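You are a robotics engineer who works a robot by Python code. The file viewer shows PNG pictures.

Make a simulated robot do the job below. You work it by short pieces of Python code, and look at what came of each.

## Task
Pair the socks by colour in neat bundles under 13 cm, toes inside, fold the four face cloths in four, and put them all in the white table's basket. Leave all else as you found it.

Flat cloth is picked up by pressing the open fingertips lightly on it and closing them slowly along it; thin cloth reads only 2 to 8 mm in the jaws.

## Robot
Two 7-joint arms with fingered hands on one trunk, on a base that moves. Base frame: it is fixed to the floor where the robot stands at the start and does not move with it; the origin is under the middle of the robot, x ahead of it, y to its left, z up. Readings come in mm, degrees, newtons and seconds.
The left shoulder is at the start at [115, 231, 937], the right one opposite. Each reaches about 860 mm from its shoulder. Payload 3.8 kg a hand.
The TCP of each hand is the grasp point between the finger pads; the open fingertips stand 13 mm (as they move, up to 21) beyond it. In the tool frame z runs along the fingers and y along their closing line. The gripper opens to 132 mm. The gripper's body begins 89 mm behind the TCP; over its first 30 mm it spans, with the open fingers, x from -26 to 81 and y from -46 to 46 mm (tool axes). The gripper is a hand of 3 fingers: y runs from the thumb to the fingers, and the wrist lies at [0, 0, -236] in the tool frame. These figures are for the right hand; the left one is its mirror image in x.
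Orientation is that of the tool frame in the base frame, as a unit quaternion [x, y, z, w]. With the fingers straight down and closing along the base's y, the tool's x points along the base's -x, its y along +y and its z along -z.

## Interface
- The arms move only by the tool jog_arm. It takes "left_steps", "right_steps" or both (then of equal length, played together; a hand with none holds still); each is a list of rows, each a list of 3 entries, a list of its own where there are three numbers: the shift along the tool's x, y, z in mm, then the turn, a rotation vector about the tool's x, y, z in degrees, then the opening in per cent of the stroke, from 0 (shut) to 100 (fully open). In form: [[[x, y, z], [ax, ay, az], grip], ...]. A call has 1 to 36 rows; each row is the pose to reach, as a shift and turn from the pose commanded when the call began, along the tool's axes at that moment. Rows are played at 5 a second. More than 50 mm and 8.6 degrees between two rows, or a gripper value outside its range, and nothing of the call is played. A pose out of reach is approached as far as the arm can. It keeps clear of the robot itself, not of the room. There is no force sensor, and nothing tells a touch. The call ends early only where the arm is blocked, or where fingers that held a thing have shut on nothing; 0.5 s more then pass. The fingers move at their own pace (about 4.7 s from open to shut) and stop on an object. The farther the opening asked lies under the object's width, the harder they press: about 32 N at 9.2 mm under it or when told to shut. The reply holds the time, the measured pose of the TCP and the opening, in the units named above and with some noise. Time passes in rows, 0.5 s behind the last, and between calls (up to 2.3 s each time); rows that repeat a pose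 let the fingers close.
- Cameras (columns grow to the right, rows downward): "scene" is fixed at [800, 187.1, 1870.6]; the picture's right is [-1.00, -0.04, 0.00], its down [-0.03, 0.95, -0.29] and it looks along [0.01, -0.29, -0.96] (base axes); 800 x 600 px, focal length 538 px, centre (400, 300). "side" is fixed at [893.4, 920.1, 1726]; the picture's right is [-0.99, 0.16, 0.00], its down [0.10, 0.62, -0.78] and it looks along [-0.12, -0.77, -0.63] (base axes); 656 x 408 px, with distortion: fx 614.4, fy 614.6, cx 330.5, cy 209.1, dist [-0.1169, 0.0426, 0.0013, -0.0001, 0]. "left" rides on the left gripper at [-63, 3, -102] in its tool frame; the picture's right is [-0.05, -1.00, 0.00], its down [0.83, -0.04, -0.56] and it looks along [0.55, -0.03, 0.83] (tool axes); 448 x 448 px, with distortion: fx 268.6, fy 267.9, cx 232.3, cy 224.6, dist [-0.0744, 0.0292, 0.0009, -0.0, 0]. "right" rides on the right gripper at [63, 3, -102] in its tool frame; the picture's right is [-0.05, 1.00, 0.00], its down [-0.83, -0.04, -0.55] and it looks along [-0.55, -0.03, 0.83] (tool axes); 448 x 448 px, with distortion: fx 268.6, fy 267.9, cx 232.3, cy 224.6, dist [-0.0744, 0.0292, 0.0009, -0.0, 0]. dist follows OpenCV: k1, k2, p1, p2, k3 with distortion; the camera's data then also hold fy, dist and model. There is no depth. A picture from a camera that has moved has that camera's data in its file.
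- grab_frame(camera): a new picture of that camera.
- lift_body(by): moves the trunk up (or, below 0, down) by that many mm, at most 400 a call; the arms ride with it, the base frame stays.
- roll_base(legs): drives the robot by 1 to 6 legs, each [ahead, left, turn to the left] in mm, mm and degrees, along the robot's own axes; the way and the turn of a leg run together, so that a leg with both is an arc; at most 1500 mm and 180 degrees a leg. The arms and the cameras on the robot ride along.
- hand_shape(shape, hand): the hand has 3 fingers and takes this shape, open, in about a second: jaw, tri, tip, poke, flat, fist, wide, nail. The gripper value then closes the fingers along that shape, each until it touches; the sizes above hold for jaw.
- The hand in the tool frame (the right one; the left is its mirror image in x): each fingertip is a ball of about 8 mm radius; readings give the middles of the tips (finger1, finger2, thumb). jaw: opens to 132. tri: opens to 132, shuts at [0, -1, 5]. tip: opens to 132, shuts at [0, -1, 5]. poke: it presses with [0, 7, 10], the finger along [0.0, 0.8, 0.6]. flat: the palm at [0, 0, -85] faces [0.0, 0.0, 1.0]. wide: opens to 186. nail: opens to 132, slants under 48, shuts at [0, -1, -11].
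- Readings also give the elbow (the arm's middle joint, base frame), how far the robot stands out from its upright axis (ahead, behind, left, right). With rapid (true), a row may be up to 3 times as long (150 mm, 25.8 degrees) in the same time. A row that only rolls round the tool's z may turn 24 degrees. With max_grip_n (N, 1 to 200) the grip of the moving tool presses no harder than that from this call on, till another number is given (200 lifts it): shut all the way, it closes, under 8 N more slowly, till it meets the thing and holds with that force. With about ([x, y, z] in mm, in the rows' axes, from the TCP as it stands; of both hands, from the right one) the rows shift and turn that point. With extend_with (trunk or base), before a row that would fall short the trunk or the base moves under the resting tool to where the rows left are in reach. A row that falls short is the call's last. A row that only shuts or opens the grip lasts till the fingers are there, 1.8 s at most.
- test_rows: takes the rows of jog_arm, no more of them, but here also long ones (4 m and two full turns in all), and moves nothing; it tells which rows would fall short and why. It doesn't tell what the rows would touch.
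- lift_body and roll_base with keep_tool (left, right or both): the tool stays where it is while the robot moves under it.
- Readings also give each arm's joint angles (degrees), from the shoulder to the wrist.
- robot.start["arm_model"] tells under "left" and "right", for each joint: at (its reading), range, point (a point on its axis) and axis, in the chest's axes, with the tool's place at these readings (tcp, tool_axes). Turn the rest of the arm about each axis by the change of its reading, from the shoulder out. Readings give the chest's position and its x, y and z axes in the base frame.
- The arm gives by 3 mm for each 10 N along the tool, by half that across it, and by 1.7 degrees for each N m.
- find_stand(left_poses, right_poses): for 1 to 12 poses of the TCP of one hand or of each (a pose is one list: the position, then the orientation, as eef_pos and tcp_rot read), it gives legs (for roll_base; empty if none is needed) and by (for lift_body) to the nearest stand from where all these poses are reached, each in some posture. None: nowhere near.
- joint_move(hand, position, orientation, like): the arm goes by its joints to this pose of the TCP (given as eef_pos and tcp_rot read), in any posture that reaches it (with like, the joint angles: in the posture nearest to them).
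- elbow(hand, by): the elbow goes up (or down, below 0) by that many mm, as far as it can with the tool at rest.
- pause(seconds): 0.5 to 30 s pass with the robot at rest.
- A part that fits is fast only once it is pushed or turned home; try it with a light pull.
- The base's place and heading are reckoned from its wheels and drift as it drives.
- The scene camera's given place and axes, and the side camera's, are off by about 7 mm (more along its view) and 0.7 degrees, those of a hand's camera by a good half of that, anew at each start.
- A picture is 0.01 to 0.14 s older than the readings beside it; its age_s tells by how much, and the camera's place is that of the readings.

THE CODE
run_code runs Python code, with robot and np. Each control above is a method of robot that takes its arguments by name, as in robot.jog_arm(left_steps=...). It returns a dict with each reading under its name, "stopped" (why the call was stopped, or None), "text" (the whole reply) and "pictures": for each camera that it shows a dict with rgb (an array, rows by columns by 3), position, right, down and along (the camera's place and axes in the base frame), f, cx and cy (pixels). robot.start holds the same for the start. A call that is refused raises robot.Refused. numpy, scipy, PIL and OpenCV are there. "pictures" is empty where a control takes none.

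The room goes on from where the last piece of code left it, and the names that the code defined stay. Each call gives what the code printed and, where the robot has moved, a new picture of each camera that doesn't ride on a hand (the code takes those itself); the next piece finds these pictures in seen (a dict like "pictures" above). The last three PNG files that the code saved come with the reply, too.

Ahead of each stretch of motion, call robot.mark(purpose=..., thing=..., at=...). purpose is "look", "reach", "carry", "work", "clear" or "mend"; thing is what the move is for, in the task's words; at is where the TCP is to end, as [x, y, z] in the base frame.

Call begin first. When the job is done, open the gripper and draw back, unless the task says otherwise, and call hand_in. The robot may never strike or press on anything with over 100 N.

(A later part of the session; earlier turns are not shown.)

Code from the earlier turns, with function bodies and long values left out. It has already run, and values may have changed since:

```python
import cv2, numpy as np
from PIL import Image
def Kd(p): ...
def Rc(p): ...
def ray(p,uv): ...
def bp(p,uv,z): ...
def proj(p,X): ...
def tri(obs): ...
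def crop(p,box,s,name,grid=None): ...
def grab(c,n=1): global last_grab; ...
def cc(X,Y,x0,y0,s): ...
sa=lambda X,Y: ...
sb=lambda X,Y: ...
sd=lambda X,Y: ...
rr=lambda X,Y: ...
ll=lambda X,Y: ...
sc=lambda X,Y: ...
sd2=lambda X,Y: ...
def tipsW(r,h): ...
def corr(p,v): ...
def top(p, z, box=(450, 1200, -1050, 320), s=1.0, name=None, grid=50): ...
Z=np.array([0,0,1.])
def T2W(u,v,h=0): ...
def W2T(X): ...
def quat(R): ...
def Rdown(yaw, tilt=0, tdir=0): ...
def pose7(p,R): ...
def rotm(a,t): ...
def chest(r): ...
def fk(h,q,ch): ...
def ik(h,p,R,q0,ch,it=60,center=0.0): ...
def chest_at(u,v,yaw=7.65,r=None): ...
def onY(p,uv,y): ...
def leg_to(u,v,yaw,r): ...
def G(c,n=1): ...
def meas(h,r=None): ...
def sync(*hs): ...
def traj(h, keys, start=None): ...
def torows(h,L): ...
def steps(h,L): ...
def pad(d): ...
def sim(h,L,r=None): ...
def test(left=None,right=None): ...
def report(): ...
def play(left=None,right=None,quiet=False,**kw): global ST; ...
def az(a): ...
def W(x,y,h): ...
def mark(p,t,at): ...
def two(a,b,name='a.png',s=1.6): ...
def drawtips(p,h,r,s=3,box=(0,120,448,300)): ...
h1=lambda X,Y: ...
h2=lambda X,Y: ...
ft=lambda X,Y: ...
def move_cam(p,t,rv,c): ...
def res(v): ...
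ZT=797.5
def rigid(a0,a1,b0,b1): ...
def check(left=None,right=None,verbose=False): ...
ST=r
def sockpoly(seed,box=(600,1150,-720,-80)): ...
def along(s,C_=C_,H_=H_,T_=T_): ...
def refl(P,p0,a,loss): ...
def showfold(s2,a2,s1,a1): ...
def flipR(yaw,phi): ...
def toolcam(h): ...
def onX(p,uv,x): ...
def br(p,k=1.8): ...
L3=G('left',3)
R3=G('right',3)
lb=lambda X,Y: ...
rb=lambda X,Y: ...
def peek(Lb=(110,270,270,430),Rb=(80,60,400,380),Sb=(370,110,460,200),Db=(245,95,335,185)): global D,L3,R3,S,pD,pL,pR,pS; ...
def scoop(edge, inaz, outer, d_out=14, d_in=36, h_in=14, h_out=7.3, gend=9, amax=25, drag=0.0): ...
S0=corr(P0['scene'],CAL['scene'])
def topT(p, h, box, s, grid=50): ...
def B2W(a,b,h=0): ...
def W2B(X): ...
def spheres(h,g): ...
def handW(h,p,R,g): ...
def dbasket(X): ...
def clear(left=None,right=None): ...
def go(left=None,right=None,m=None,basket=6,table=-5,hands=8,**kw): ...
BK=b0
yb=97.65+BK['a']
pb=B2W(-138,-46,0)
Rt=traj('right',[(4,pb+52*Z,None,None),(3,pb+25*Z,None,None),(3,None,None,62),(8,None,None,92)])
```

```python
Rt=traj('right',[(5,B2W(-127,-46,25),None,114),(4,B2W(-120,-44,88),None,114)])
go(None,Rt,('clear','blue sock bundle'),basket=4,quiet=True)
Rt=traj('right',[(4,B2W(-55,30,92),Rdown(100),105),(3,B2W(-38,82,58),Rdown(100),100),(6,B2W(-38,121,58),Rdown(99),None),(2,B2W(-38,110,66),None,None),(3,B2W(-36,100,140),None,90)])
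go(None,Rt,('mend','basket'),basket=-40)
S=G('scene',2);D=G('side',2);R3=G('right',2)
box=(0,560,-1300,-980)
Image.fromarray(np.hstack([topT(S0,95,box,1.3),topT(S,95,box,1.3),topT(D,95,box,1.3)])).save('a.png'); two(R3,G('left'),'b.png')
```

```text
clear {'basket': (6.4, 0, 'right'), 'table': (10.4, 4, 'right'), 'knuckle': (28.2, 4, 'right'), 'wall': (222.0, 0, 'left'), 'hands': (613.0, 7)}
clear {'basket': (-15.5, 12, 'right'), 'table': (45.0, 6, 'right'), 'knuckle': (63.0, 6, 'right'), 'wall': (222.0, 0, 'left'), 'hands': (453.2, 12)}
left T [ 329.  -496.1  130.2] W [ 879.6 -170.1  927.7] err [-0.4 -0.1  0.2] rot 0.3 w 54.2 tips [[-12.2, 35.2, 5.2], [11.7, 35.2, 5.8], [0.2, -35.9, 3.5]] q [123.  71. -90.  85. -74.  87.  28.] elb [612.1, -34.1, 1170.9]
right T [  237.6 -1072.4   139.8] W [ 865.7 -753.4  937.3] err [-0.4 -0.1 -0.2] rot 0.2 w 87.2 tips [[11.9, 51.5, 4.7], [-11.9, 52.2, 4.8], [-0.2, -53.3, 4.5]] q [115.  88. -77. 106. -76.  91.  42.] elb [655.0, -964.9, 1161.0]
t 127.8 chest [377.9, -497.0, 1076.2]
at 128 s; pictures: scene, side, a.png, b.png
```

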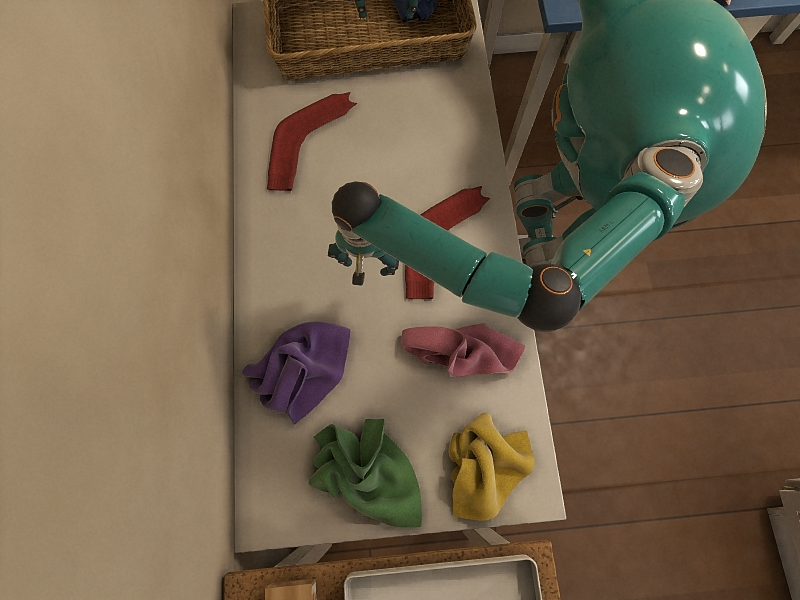

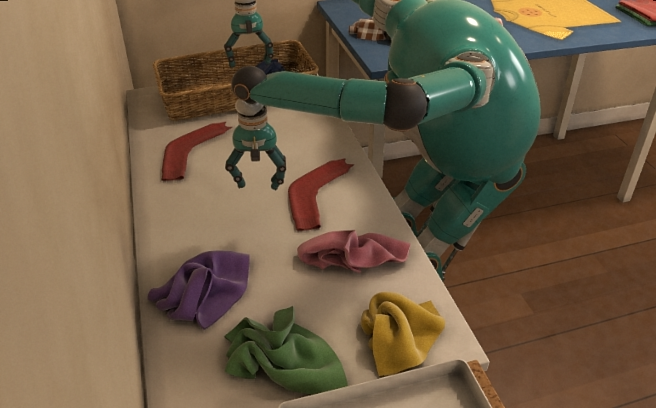

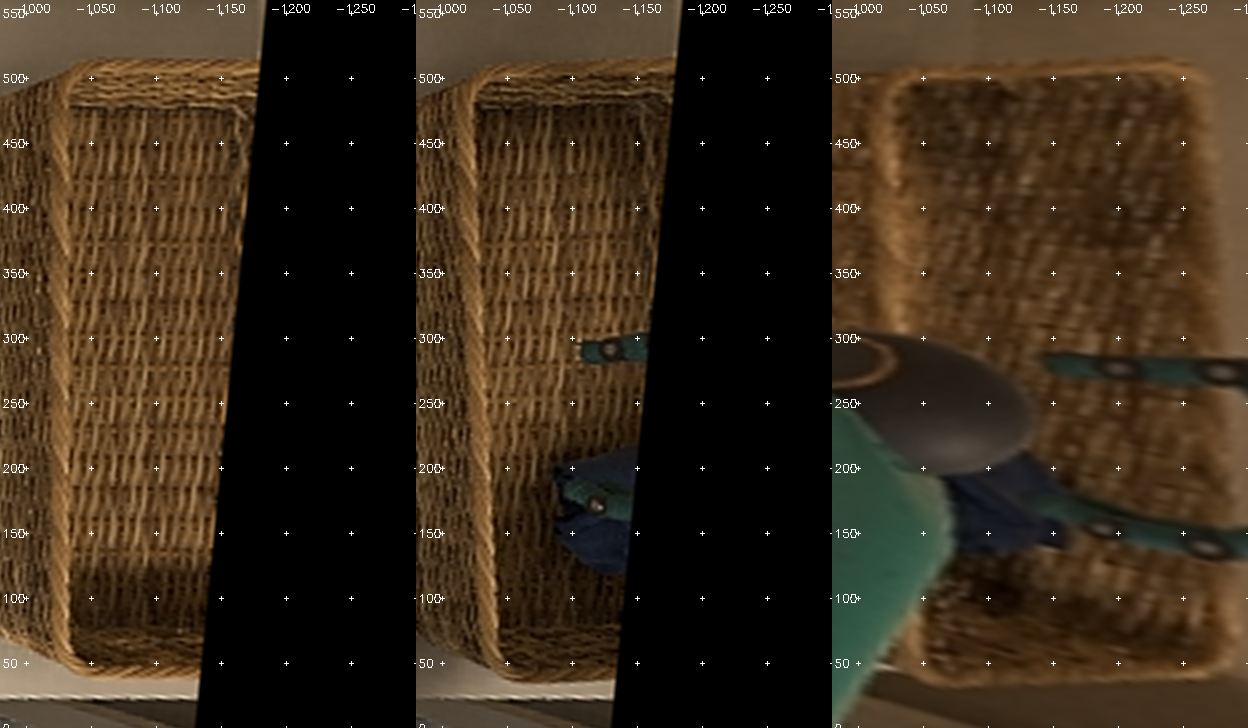

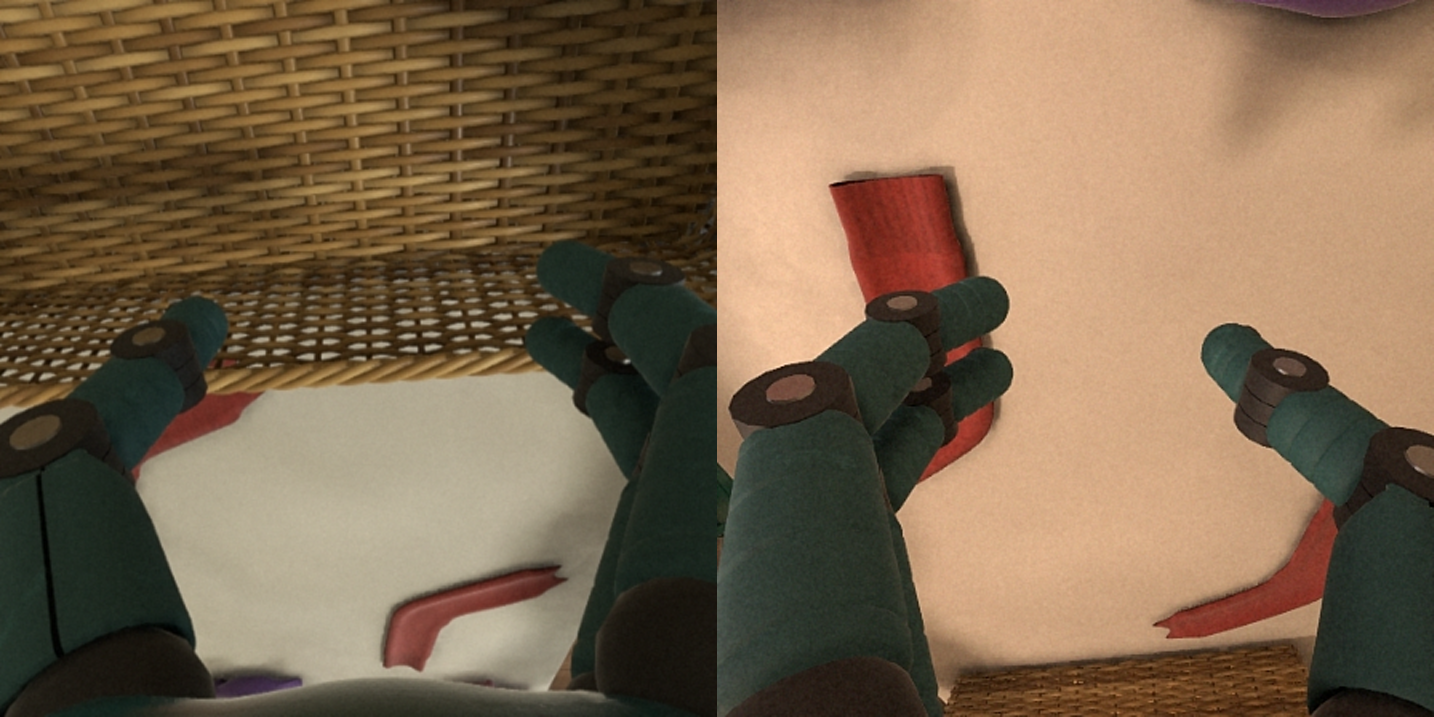

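```python
BK.update(u=275.,v=-1149.,a=2.4)
QL=[120,50,-90,90,-75,80,30]; QR=[125,50,-95,90,-75,80,80]
def tryp(ch,h,p,R,name=''):
    best=None
    for q7 in (-60,30,110):
        q,e,pts=ik(h,p,R,(QL if h=='left' else QR)[:6]+[q7],ch,it=40,center=.15)
        if best is None or e<best[1]-.1: best=(q,e,pts)
    q,e,pts=best; print(f'   {name:14s}{h:6s} err {e:4.0f} q',q.round(),'elbow h %.0f'%(pts[3][2]-ZT))
gl=W(1089,-407,0); gr=W(959,-614,0)
print(W2T([340.1,-501.9,0]))
for st in [(-195,-753,-7.5)]:
    ch=chest_at(*st); print(st); tryp(ch,'left',gl+12*Z,Rdown(89),'red cuff'); tryp(ch,'left',gl+115*Z,Rdown(89),'up'); tryp(ch,'right',gr+12*Z,Rdown(34),'red toe')
for st in [(-260,-550,7.65),(-260,-500,7.65)]:
    ch=chest_at(*st); print(st)
    tryp(ch,'left',W(772,-164,20),Rdown(90),'lay cuff'); tryp(ch,'right',W(650,-383,12),Rdown(36),'toe')
    tryp(ch,'right',W(767,-264,55),flipR(72,45),'flip end'); tryp(ch,'right',W(772,-165,16),Rdown(180,21,-90),'cuff scoop')
    tryp(ch,'right',B2W(-138,46,25),Rdown(100),'basket sock')
    tryp(ch,'right',B2W(80,0,30),Rdown(97.6,30,7.6),'far stack'); tryp(ch,'right',B2W(-70,0,30),Rdown(97.6,30,7.6),'mid stack')
```

```text
[-249.9 -753.1 -797.5]
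(-195, -753, -7.5)
   red cuff      left   err    0 q [115.  41. -92.  46. -75.  80.  35.] elbow h 295
   up            left   err    0 q [124.  43. -93.  45. -71.  89.  34.] elbow h 349
   red toe       right  err    0 q [122.  39. -98.  76. -75.  72. 108.] elbow h 332
(-260, -550, 7.65)
   lay cuff      left   err    0 q [119.  52. -92. 104. -84.  74.  69.] elbow h 335
   toe           right  err    0 q [115.  65. -91. 140. -94.  74. 162.] elbow h 332
   flip end      right  err    0 q [ 131.    9. -115.   54.  -56.  110.   87.] elbow h 332
   cuff scoop    right  err    0 q [ 128.    9. -100.   60.  -72.   92.   -9.] elbow h 322
   basket sock   right  err    0 q [ 96. 115. -91.  99. -74.  67.   1.] elbow h 369
   far stack     right  err    0 q [ 92.  95. -86.  68. -65.  42. -11.] elbow h 320
   mid stack     right  err    0 q [ 89. 120. -95.  98. -64.  30. -11.] elbow h 379
(-260, -500, 7.65)
   lay cuff      left   err    0 q [121.  44. -93.  99. -82.  74.  72.] elbow h 335
   toe           right  err    0 q [112.  76. -91. 143. -95.  74. 153.] elbow h 334
   flip end      right  err    0 q [ 132.   18. -116.   67.  -57.  106.   89.] elbow h 353
   cuff scoop    right  err    0 q [ 128.   19. -101.   73.  -74.   90.   -6.] elbow h 335
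   basket sock   right  err    0 q [ 94. 114. -92.  89. -70.  67. -10.] elbow h 366
   far stack     right  err    0 q [ 90.  91. -86.  53. -54.  46. -26.] elbow h 306
   mid stack     right  err    0 q [ 89. 117. -97.  87. -48.  32. -29.] elbow h 372
at 128 s; pictures: none, as the robot has not moved
```

```python
def roll(u,v,yaw,m,**kw):
    global ST
    lg=leg_to(u,v,yaw,ST); mark(*m)
    r=robot.roll_base(legs=[lg],**kw); ST=r; sync()
    x,y,hd=r['robot x, y, heading']; print('rolled',np.round(lg),r['stopped'],W2T([x,y,0])[:2],hd)
    if r['stopped']: print(r['text']); raise RuntimeError('stopped')
roll(-195,-753,-7.5,('reach','red sock',gl+60*Z))
Lt=traj('left',[(8,gl+55*Z,Rdown(89),74)]); Rt=traj('right',[(5,W(930,-700,140),Rdown(60),None),(6,gr+55*Z,Rdown(34),76)])
go(Lt,Rt,('reach','red sock'))
L3=G('left',2);R3=G('right',2)
box=(890,1150,-690,-350)
Image.fromarray(np.hstack([top(L3,ZT+6,box,2)[0],top(R3,ZT+4,box,2)[0]])).save('a.png')
```

```text
rolled [ 55.   8. -15.] None [-196.9 -751.9] -7.1
clear {'basket': (-3.0, 7, 'right'), 'table': (42.0, 10, 'left'), 'knuckle': (60.0, 10, 'left'), 'wall': (40.0, 7, 'left'), 'hands': (140.1, 10)}
Traceback (most recent call last):
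  File "code51", line 9, in <module>
    go(Lt,Rt,('reach','red sock'))
    ~~^^^^^^^^^^^^^^^^^^^^^^^^^^^^
  File "code44", line 41, in go
    assert c['basket'][0]>=basket and c['table'][0]>=table and c['knuckle'][0]>=-1 and c['wall'][0]>15 and c['hands'][0]>=hands,'too close'
           ^^^^^^^^^^^^^^^^^^^^^^^^^^^^^^^^^^^^^^^^^^^^^^^^^^^^^^^^^^^^^^^^^^^^^^^^^^^^^^^^^^^^^^^^^^^^^^^^^^^^^^^^^^^^^^^^^^^^
AssertionError: too close
at 129 s; pictures: scene, side
```

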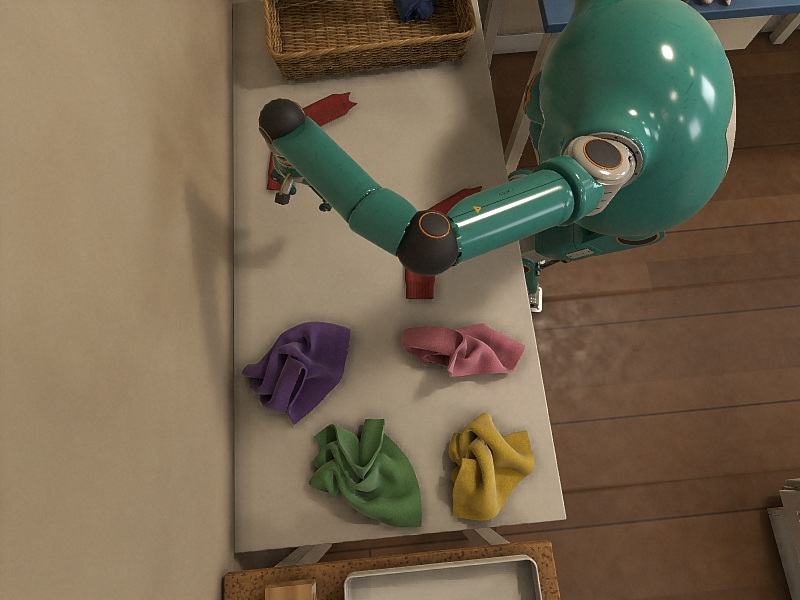

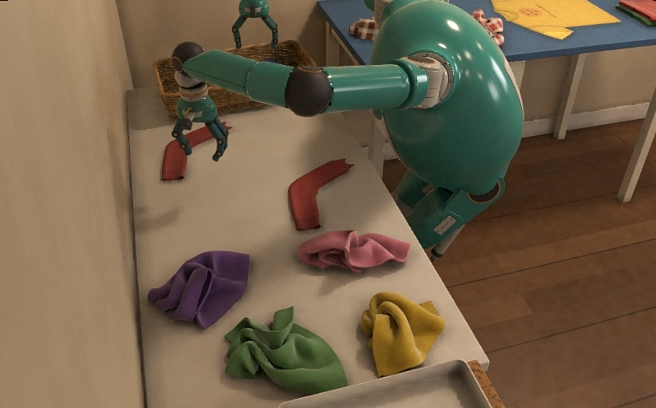

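```python
gr=W(956,-618,0)
Lt=traj('left',[(11,gl+55*Z,Rdown(89),74)]); Rt=traj('right',[(7,W(945,-640,132),Rdown(46),76),(4,gr+55*Z,Rdown(34),74)])
go(Lt,Rt,('reach','red sock'))
L3=G('left',2);R3=G('right',2)
box=(890,1150,-690,-350)
Image.fromarray(np.hstack([top(L3,ZT+6,box,2)[0],top(R3,ZT+4,box,2)[0]])).save('a.png')
```

```text
clear {'basket': (2.2, 10, 'right'), 'table': (42.0, 10, 'left'), 'knuckle': (60.0, 10, 'left'), 'wall': (40.0, 10, 'left'), 'hands': (145.1, 10)}
Traceback (most recent call last):
  File "code52", line 3, in <module>
    go(Lt,Rt,('reach','red sock'))
    ~~^^^^^^^^^^^^^^^^^^^^^^^^^^^^
  File "code44", line 41, in go
    assert c['basket'][0]>=basket and c['table'][0]>=table and c['knuckle'][0]>=-1 and c['wall'][0]>15 and c['hands'][0]>=hands,'too close'
           ^^^^^^^^^^^^^^^^^^^^^^^^^^^^^^^^^^^^^^^^^^^^^^^^^^^^^^^^^^^^^^^^^^^^^^^^^^^^^^^^^^^^^^^^^^^^^^^^^^^^^^^^^^^^^^^^^^^^
AssertionError: too close
at 129 s; pictures: none, as the robot has not moved
```

```python
gr=W(961,-609,0)
Lt=traj('left',[(11,gl+55*Z,Rdown(89),74)]); Rt=traj('right',[(7,W(948,-632,132),Rdown(48),74),(4,gr+55*Z,Rdown(38),72)])
go(Lt,Rt,('reach','red sock'))
L3=G('left',2);R3=G('right',2)
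box=(890,1150,-690,-350)
Image.fromarray(np.hstack([top(L3,ZT+6,box,2)[0],top(R3,ZT+4,box,2)[0]])).save('a.png'); two(L3,R3,'b.png')
```

```text
clear {'basket': (12.2, 10, 'right'), 'table': (42.0, 10, 'left'), 'knuckle': (60.0, 10, 'left'), 'wall': (40.0, 10, 'left'), 'hands': (133.9, 10)}
left T [ 505.3 -759.2   54.2] W [1089.4 -407.4  851.7] err [ 0.4 -0.4 -0.8] rot 0.3 w 73.2 tips [[-12.0, 44.6, 4.5], [12.2, 44.4, 5.5], [0.5, -46.2, 3.5]] q [118.  41. -91.  44. -75.  84.  34.] elb [832.0, -259.1, 1110.9]
right T [ 352.1 -942.2   54.8] W [ 961.9 -609.1  852.3] err [ 0.9 -0.1 -0.2] rot 0.3 w 72.2 tips [[12.1, 44.3, 4.9], [-11.7, 43.7, 4.8], [-0.2, -45.4, 3.3]] q [118.  39. -83.  74. -82.  85. 104.] elb [759.0, -826.0, 1113.0]
t 131.8 chest [432.7, -499.9, 1076.7]
at 132 s; pictures: scene, side, a.png, b.png
```

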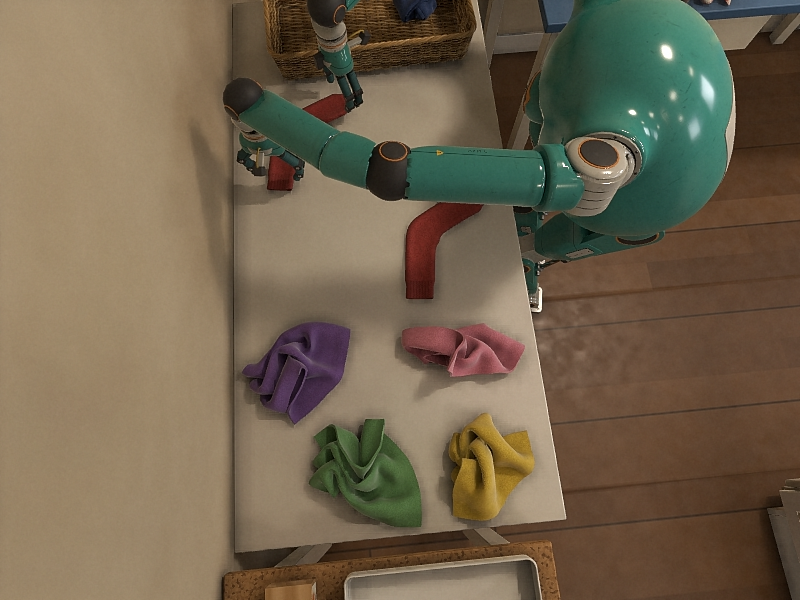

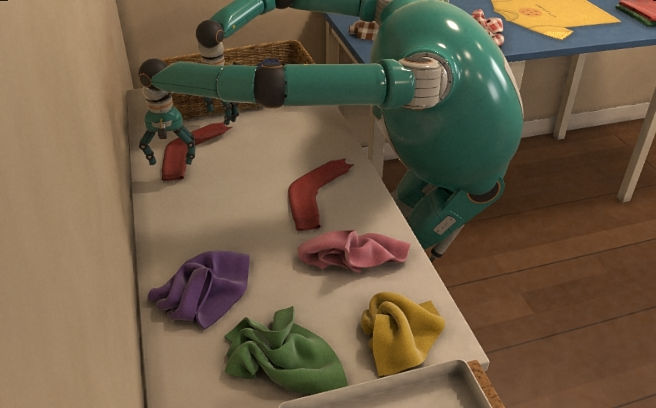

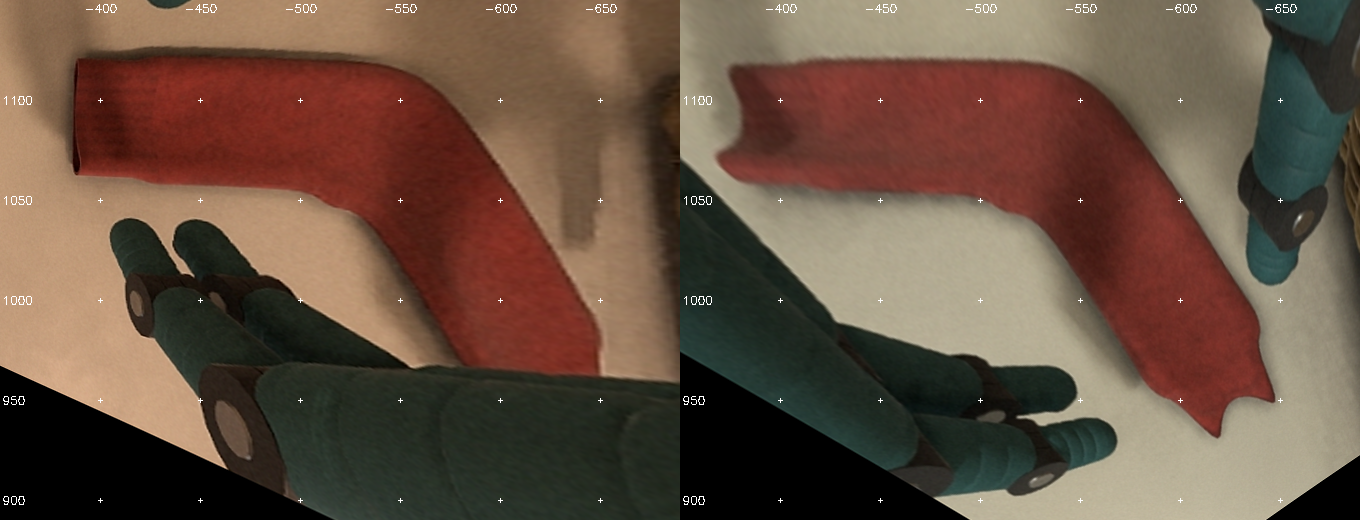

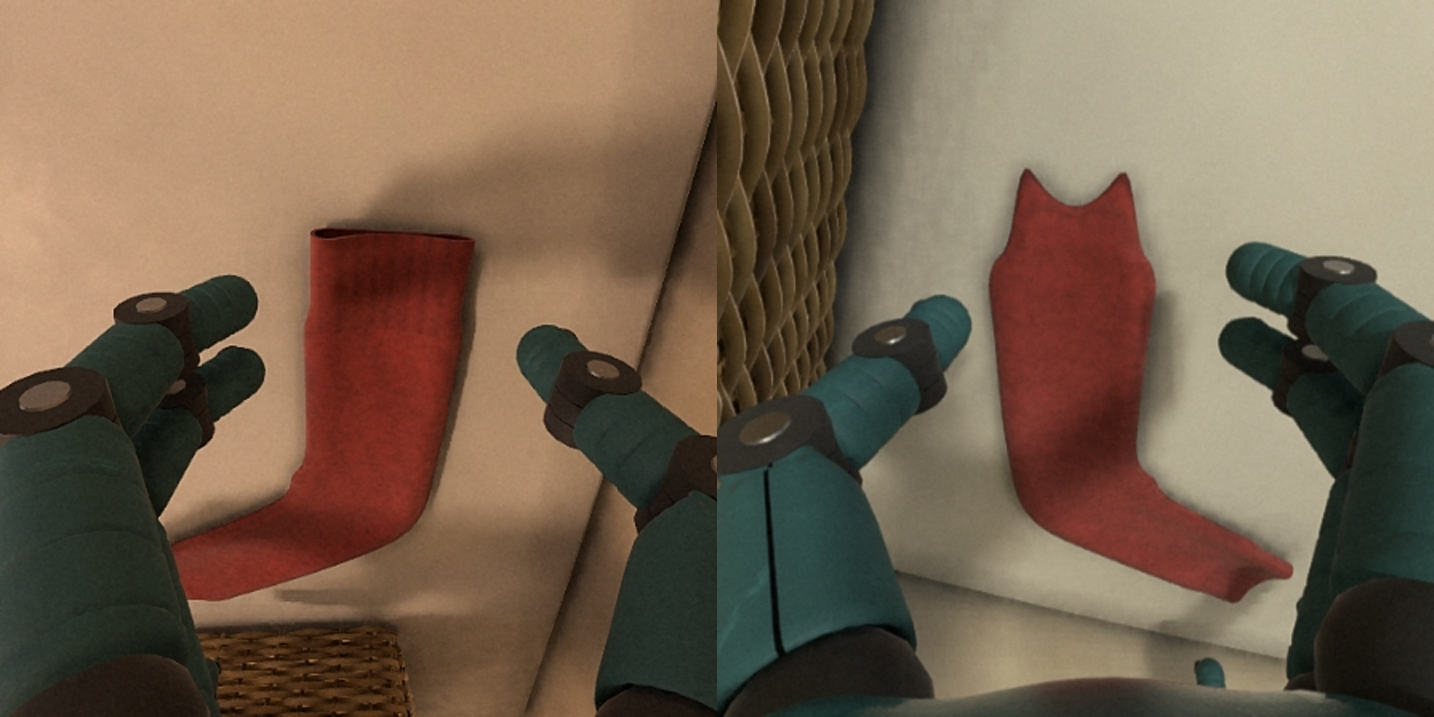

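```python
gl=W(1091.5,-410,0); gr=W(963,-613.5,0)
Lt=traj('left',[(3,gl+24*Z,None,None),(2,gl+12.5*Z,None,None),(14,None,None,0),(2,None,None,0),(6,gl+np.array([-25,10,118]),None,None)])
Rt=traj('right',[(3,gr+24*Z,Rdown(35),None),(2,gr+12.5*Z,None,None),(14,None,None,0),(2,None,None,0),(6,gr+np.array([-25,10,118]),None,None)])
go(Lt,Rt,('reach','red sock'))
L3=G('left');R3=G('right'); two(L3,R3,'b.png')
```

```text
clear {'basket': (8.3, 2, 'right'), 'table': (-0.5, 4, 'left'), 'knuckle': (17.5, 4, 'left'), 'wall': (38.0, 4, 'left'), 'hands': (134.6, 0)}
left T [ 484.1 -748.9  117.8] W [1067.  -400.   915.3] err [ 0.5  0.  -0.2] rot 0.3 w 9.6 tips [[-11.8, 7.8, 3.3], [11.6, 7.3, 2.5], [0.3, -6.2, 0.6]] q [123.  48. -89.  56. -74.  89.  40.] elb [823.0, -228.2, 1149.9]
right T [ 329.6 -933.7  117.8] W [ 938.5 -603.7  915.3] err [ 0.5 -0.2 -0.2] rot 0.3 w 8.0 tips [[12.6, 8.1, 3.0], [-12.0, 6.7, 3.0], [0.7, -5.3, 0.1]] q [123.  43. -82.  81. -78.  89. 112.] elb [750.1, -836.1, 1151.0]
t 140.8 chest [432.5, -499.7, 1077.0]
at 141 s; pictures: scene, side, b.png
```

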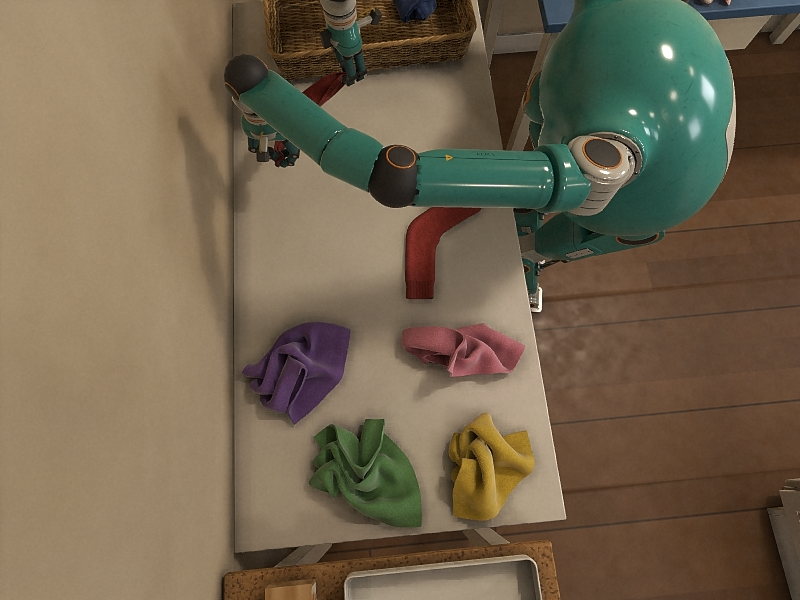

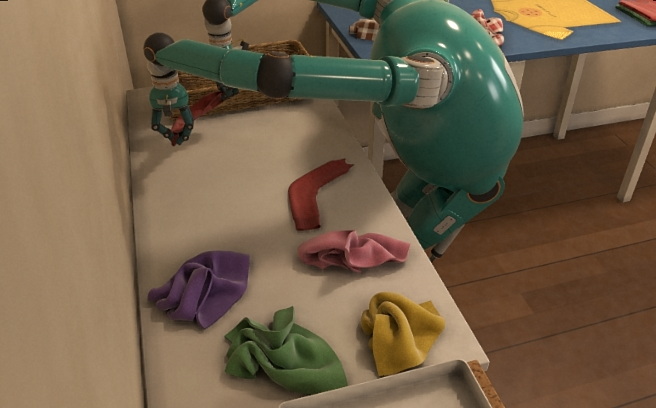

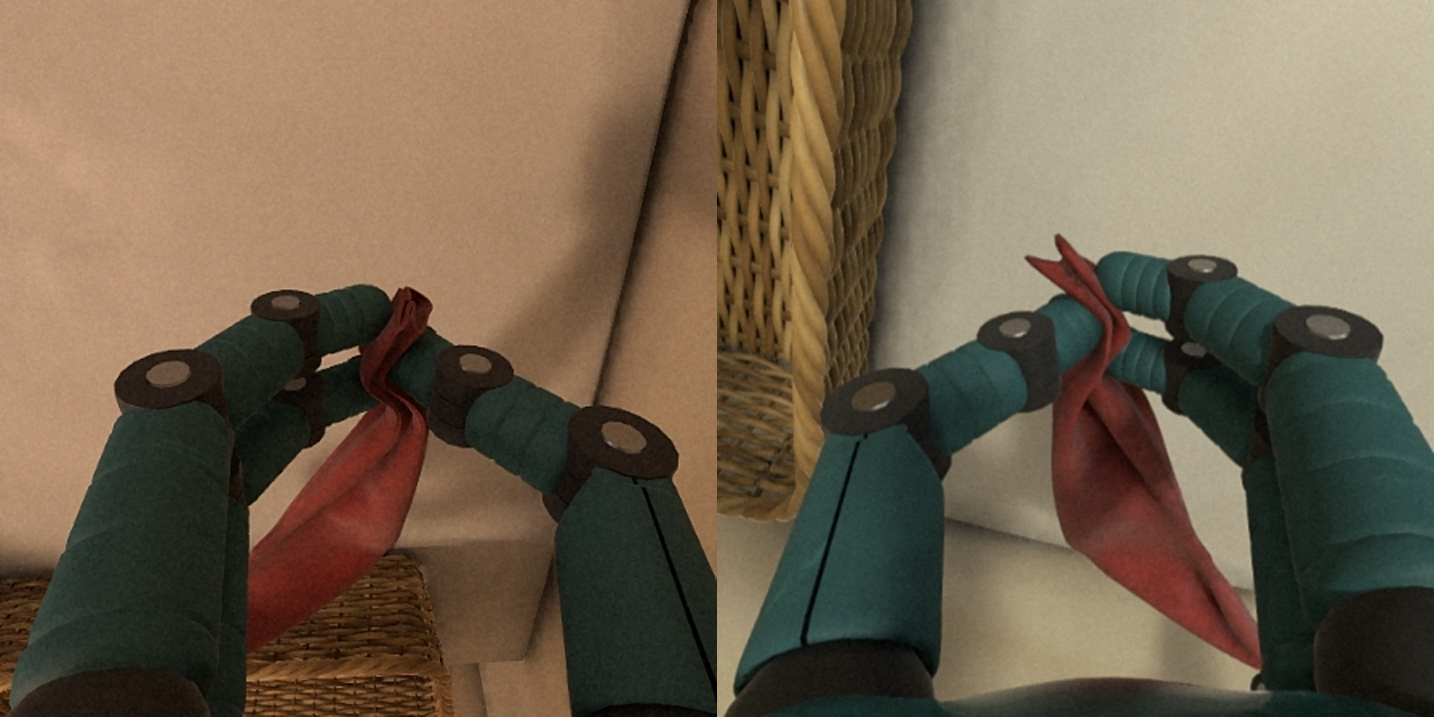

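```python
an,f=rigid((1092,-388.5),(940,-633),(773,-142),(631.6,-396.4)); pl,pr=f(gl),f(gr); print(an,pl,pr)
c=(pr-pl)/np.linalg.norm(pr-pl); n=np.array([-c[1],c[0],0])
roll(-270,-550,7.65,('carry','red sock',pl+70*Z))
Lt=traj('left',[(7,pl+10*n+72*Z,Rdown(89+an),None)]); Rt=traj('right',[(7,pr+10*n+72*Z,Rdown(35+an),None)])
go(Lt,Rt,('carry','red sock'))
L3=G('left',2);R3=G('right',2)
box=(590,850,-440,-100)
Image.fromarray(np.hstack([top(L3,ZT+6,box,2)[0],top(R3,ZT+4,box,2)[0]])).save('a.png'); two(L3,R3,'b.png')
```

```text
2.8021855023556275 [ 772.8 -164.9  797.5] [ 654.4 -374.4  797.5]
rolled [-99. 191.  15.] None [-265.7 -549.8] 7.0
clear {'basket': (308.4, 6, 'right'), 'table': (59.0, 6, 'left'), 'knuckle': (77.0, 6, 'left'), 'wall': (190.7, 0, 'left'), 'hands': (134.5, 2)}
left T [ 231.7 -483.3   72.3] W [ 781.5 -170.4  869.8] err [ 0.  -0.6  0.3] rot 0.3 w 9.2 tips [[-11.8, 7.8, 3.3], [11.6, 7.3, 2.5], [0.3, -6.2, 0.6]] q [123.  53. -89. 101. -79.  79.  68.] elb [633.8, 86.0, 1155.1]
right T [  86.3 -674.5   72.1] W [ 662.8 -379.2  869.6] err [-0.3  0.1  0.1] rot 0.1 w 8.0 tips [[12.6, 8.1, 3.0], [-12.0, 6.7, 3.0], [0.7, -5.3, 0.1]] q [119.  67. -83. 135. -83.  80. 153.] elb [688.9, -672.9, 1155.0]
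t 145.4 chest [335.2, -297.5, 1077.1]
at 145 s; pictures: scene, side, a.png, b.png
```

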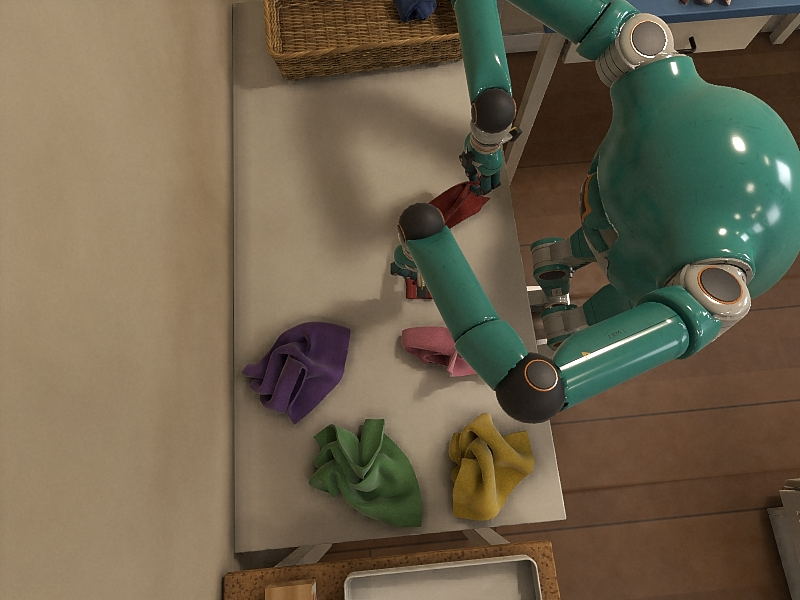

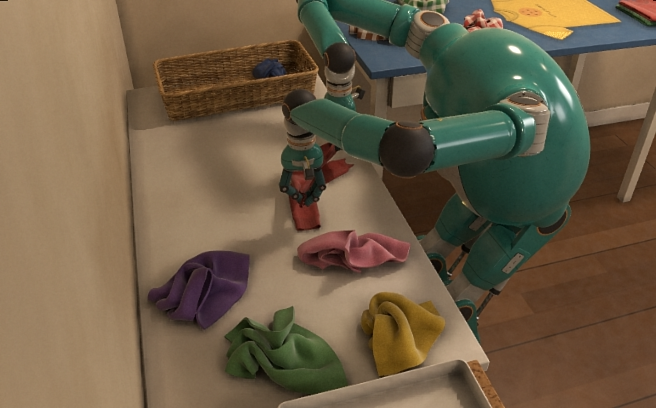

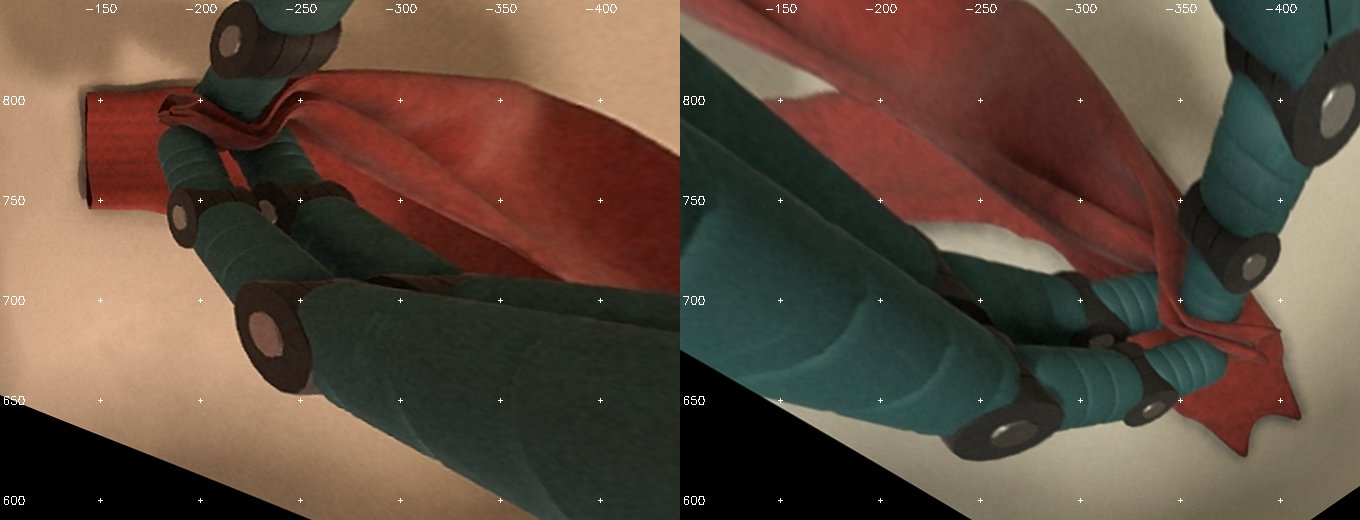

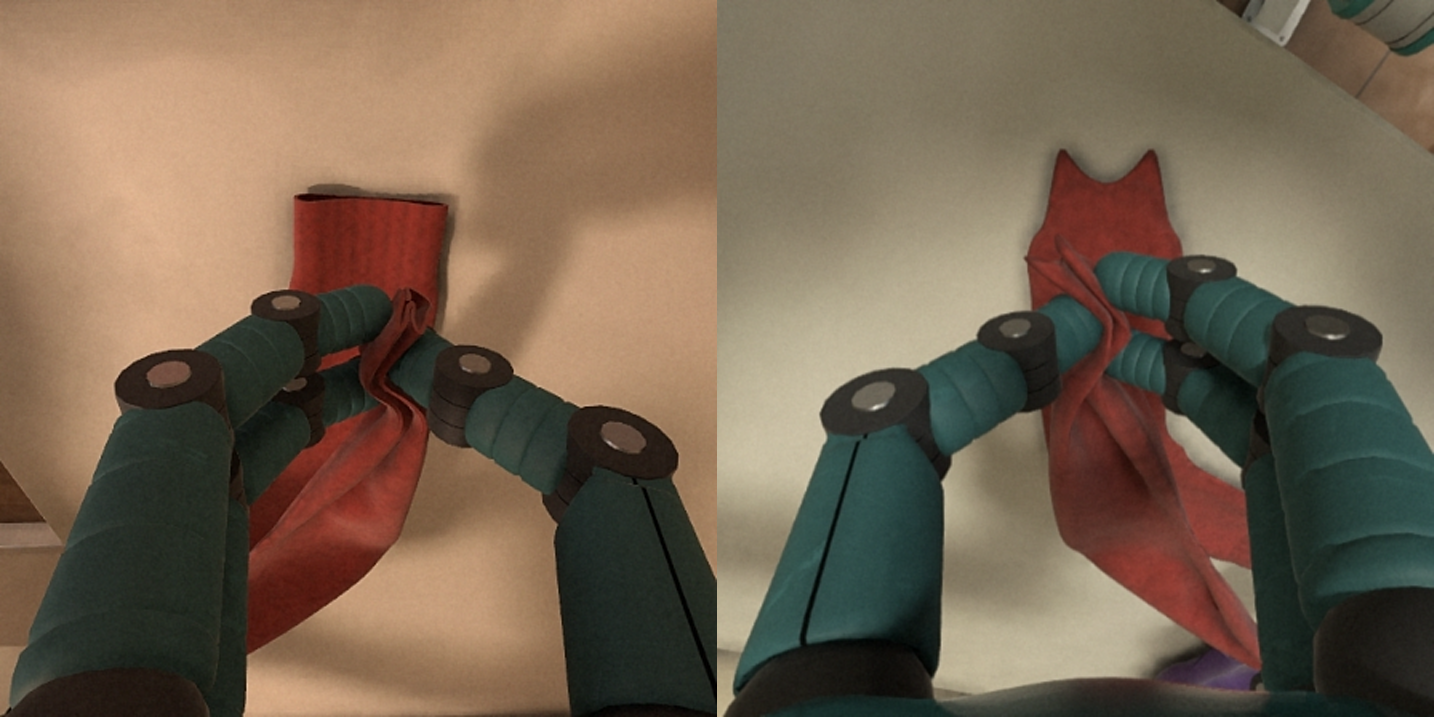

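```python
pl=W(777,-165,0); pr=W(657.5,-378,0)
Lt=traj('left',[(3,pl+4*n+42*Z,None,None),(3,pl+22*Z,None,None),(13,None,None,70)]); Rt=traj('right',[(3,pr+4*n+42*Z,None,None),(3,pr+22*Z,Rdown(37),None),(13,None,None,70)])
go(Lt,Rt,('carry','red sock'),quiet=True)
g0=W(650,-382.5,0)
Rt=traj('right',[(2,g0+21*Z,None,72),(2,g0+12*Z,None,68),(13,None,None,0),(2,None,None,0)])
Lt=traj('left',[(4,pl+95*Z+[-5,10,0],None,None),(10,W(660,110,175),Rdown(110,12,-70),50)])
go(Lt,Rt,('reach','red socks'))
peek(Lb=(0,0,448,448),Rb=(60,60,400,400),Sb=(390,170,510,310),Db=(270,140,370,240))
```

```text
clear {'basket': (295.2, 18, 'right'), 'table': (9.0, 5, 'left'), 'knuckle': (27.0, 5, 'left'), 'wall': (317.8, 18, 'left'), 'hands': (137.1, 0)}
clear {'basket': (291.7, 1, 'right'), 'table': (-1.0, 3, 'right'), 'knuckle': (17.0, 3, 'right'), 'wall': (318.4, 0, 'left'), 'hands': (145.2, 0)}
left T [ 148.3 -189.1  175.4] W [659.7 110.1 972.9] err [-0.3  0.1  0.4] rot 0.2 w 50.4 tips [[-13.1, 32.7, 5.1], [11.5, 34.0, 4.7], [-0.3, -34.4, 4.6]] q [118. 112. -81. 116. -63.  85.  44.] elb [360.1, 250.8, 1177.1]
right T [  72.6 -675.6   14. ] W [ 649.4 -382.1  811.5] err [-0.6  0.4  2. ] rot 0.3 w 8.6 tips [[11.4, 9.8, 4.4], [-12.3, 9.0, 3.6], [0.7, -5.5, 0.8]] q [111.  64. -87. 138. -94.  76. 158.] elb [698.0, -669.9, 1118.9]
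t 156.0 chest [334.8, -297.6, 1078.2]
at 156 s; pictures: scene, side, a.png, b.png
```

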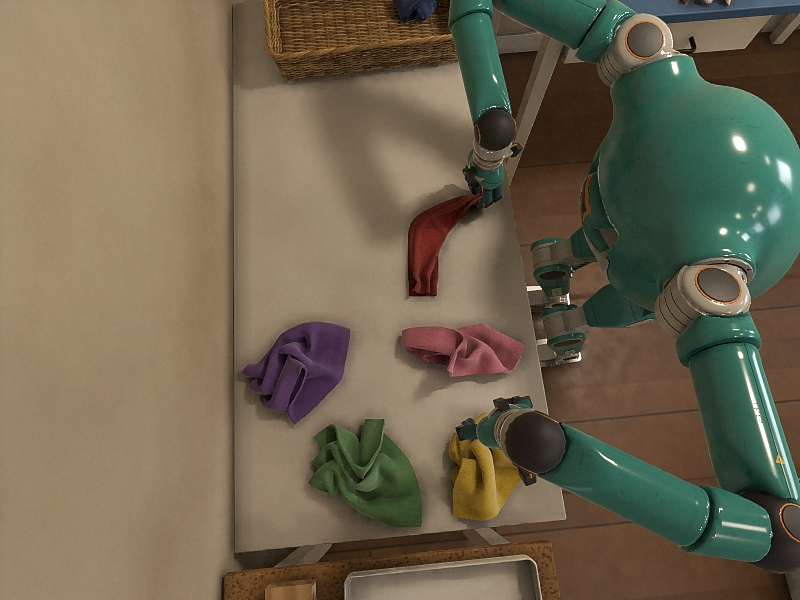

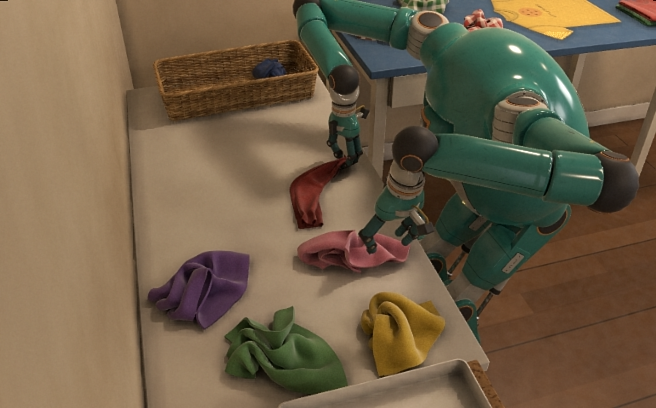

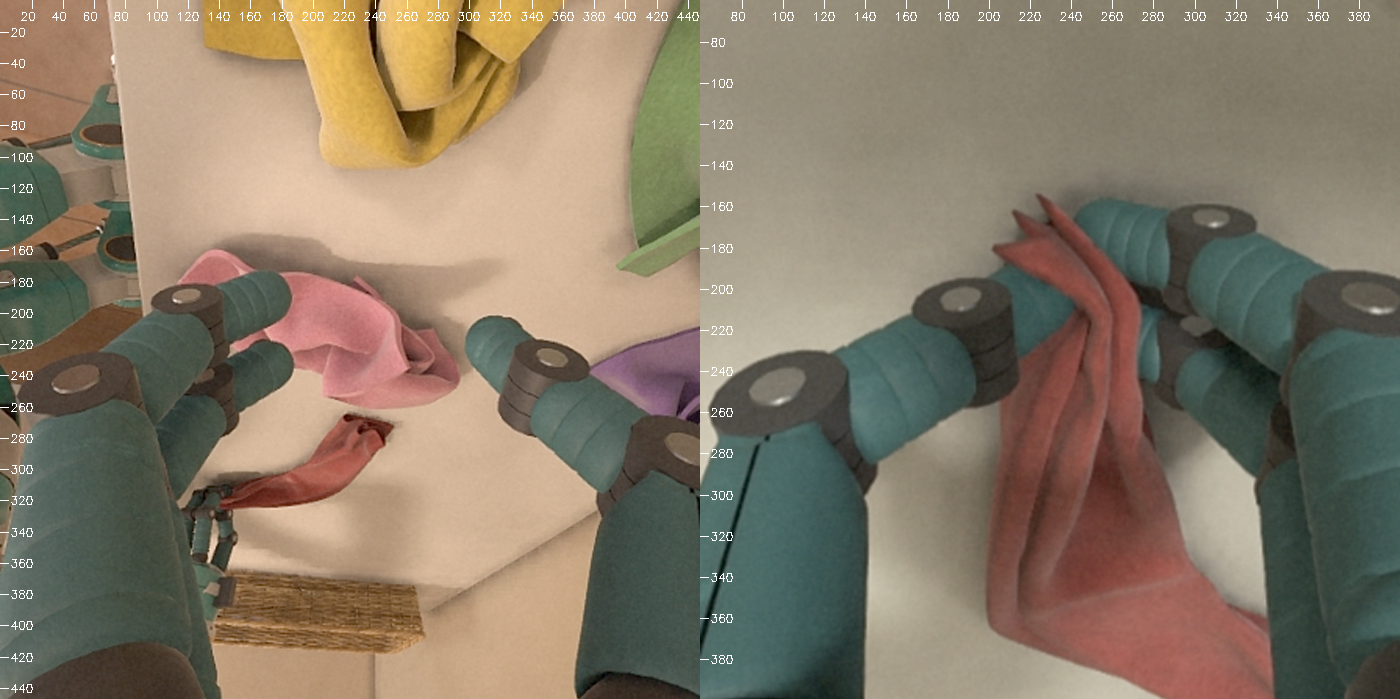

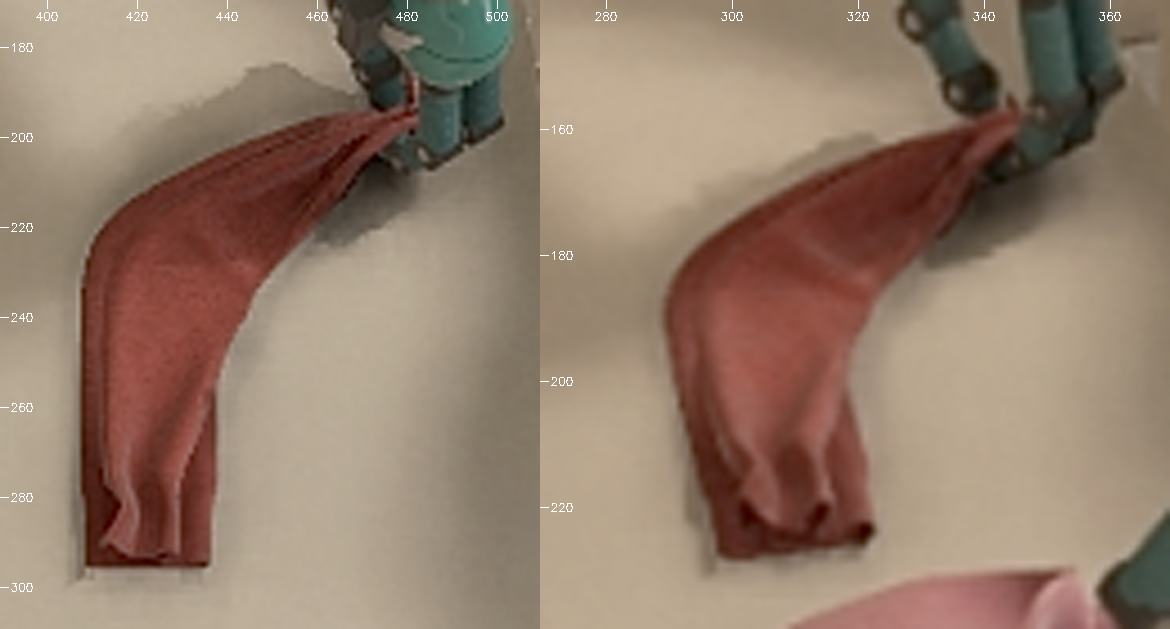

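```python
Image.fromarray(top(S,ZT+8,(600,850,-440,-100),3)[0]).save('a.png')
g1=W(757,-272,0); dd=(g1-g0)/np.linalg.norm(g1-g0); Lg=np.linalg.norm(g1-g0); print(Lg)
Rt=traj('right',[(4,g0+22*dd+58*Z,flipR(41,20),0),(4,g0+62*dd+86*Z,flipR(51,38),0),(3,g0+108*dd+86*Z,flipR(63,45),0),(4,g1+55*Z,flipR(72,46),0)])
print(check(None,Rt,True),clear(None,Rt))
```

```text
153.815636396304
right 15 rows, max step 17.3 mm 5.1 deg
right sim err 0.0@13 qmin [ 113.    8. -116.   54.  -87.   79.   86.] qmax [134.  62. -87. 133. -51. 110. 154.] elbow zmin 1124
every row is in reach
right fingertips at the last pose, as now bent (base frame): [[744.0, -280.0, 858.0], [750.0, -264.0, 841.0], [762.0, -275.0, 852.0]]
True {'basket': (314.3, 0, 'right'), 'table': (6.7, 0, 'right'), 'knuckle': (24.6, 0, 'right'), 'wall': (305.0, 13, 'right'), 'hands': (206.4, 14)}
at 156 s; pictures: scene, side, a.png
```

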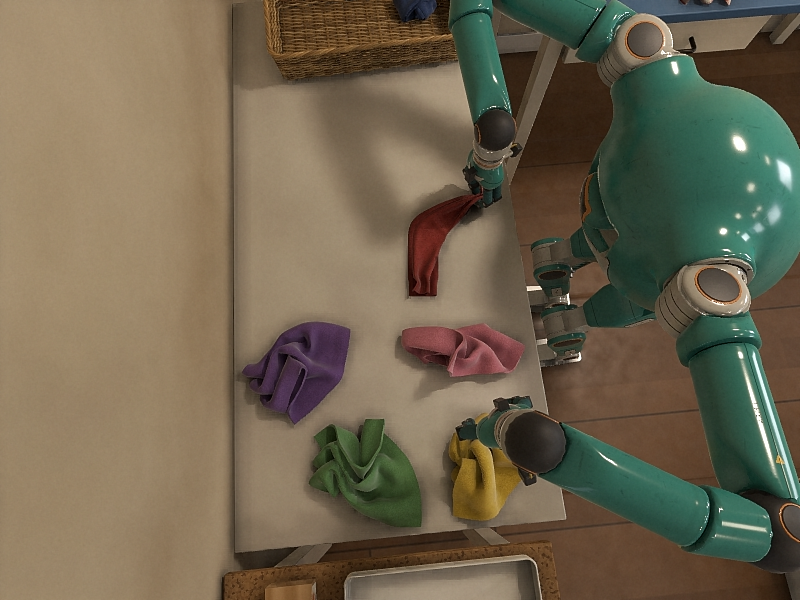

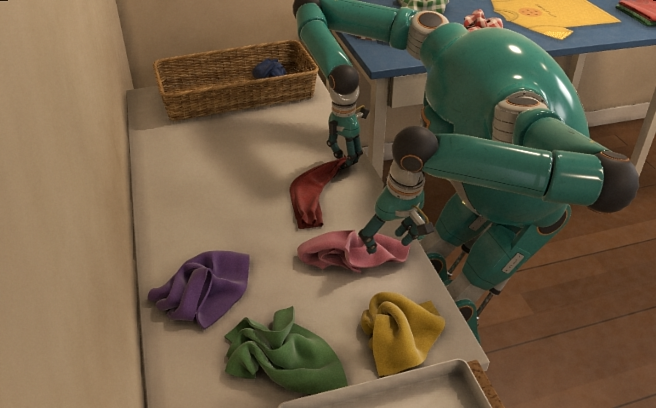

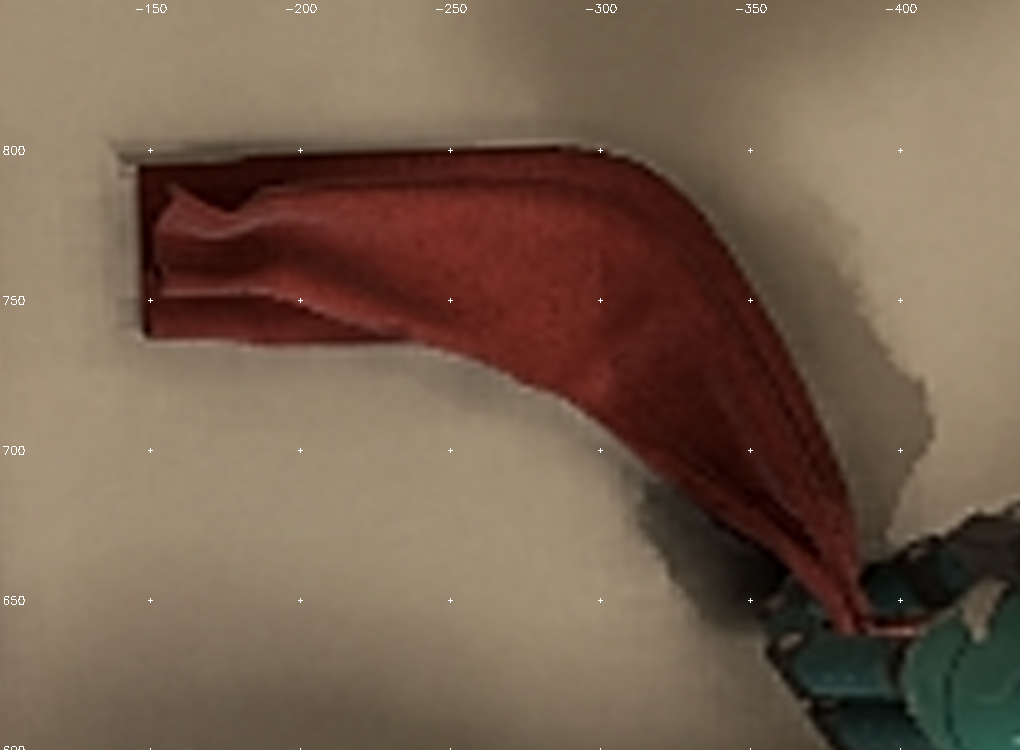

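```python
g1=W(759,-271,0); dd=(g1-g0)/np.linalg.norm(g1-g0)
Rt=traj('right',[(4,g0+22*dd+58*Z,flipR(41,20),0),(4,g0+62*dd+86*Z,flipR(51,38),0),(3,g0+108*dd+86*Z,flipR(63,45),0),(4,g1+55*Z,flipR(72,47),0)])
go(None,Rt,('work','red socks'))
peek(Lb=(120,190,330,400),Rb=(0,0,448,448),Sb=(390,190,490,310),Db=(270,140,370,240))
```

```text
clear {'basket': (314.3, 0, 'right'), 'table': (6.7, 0, 'right'), 'knuckle': (24.6, 0, 'right'), 'wall': (302.2, 13, 'right'), 'hands': (206.2, 14)}
left T [ 148.4 -189.4  175. ] W [659.8 109.8 972.5] err [-0.2 -0.2  0. ] rot 0.2 w 50.2 tips [[-13.1, 32.7, 5.1], [11.5, 34.0, 4.7], [-0.3, -34.4, 4.6]] q [119. 112. -81. 116. -63.  85.  44.] elb [359.8, 251.1, 1176.0]
right T [ 195.5 -580.1   55.8] W [ 758.5 -271.1  853.3] err [-0.5 -0.1  0.8] rot 0.2 w 7.8 tips [[11.8, 7.8, 3.8], [-12.3, 9.0, 3.6], [0.7, -5.5, 0.8]] q [ 132.    7. -118.   52.  -54.  111.   85.] elb [681.2, -350.9, 1128.1]
t 159.5 chest [335.3, -297.8, 1076.4]
at 159 s; pictures: scene, side, a.png, b.png
```

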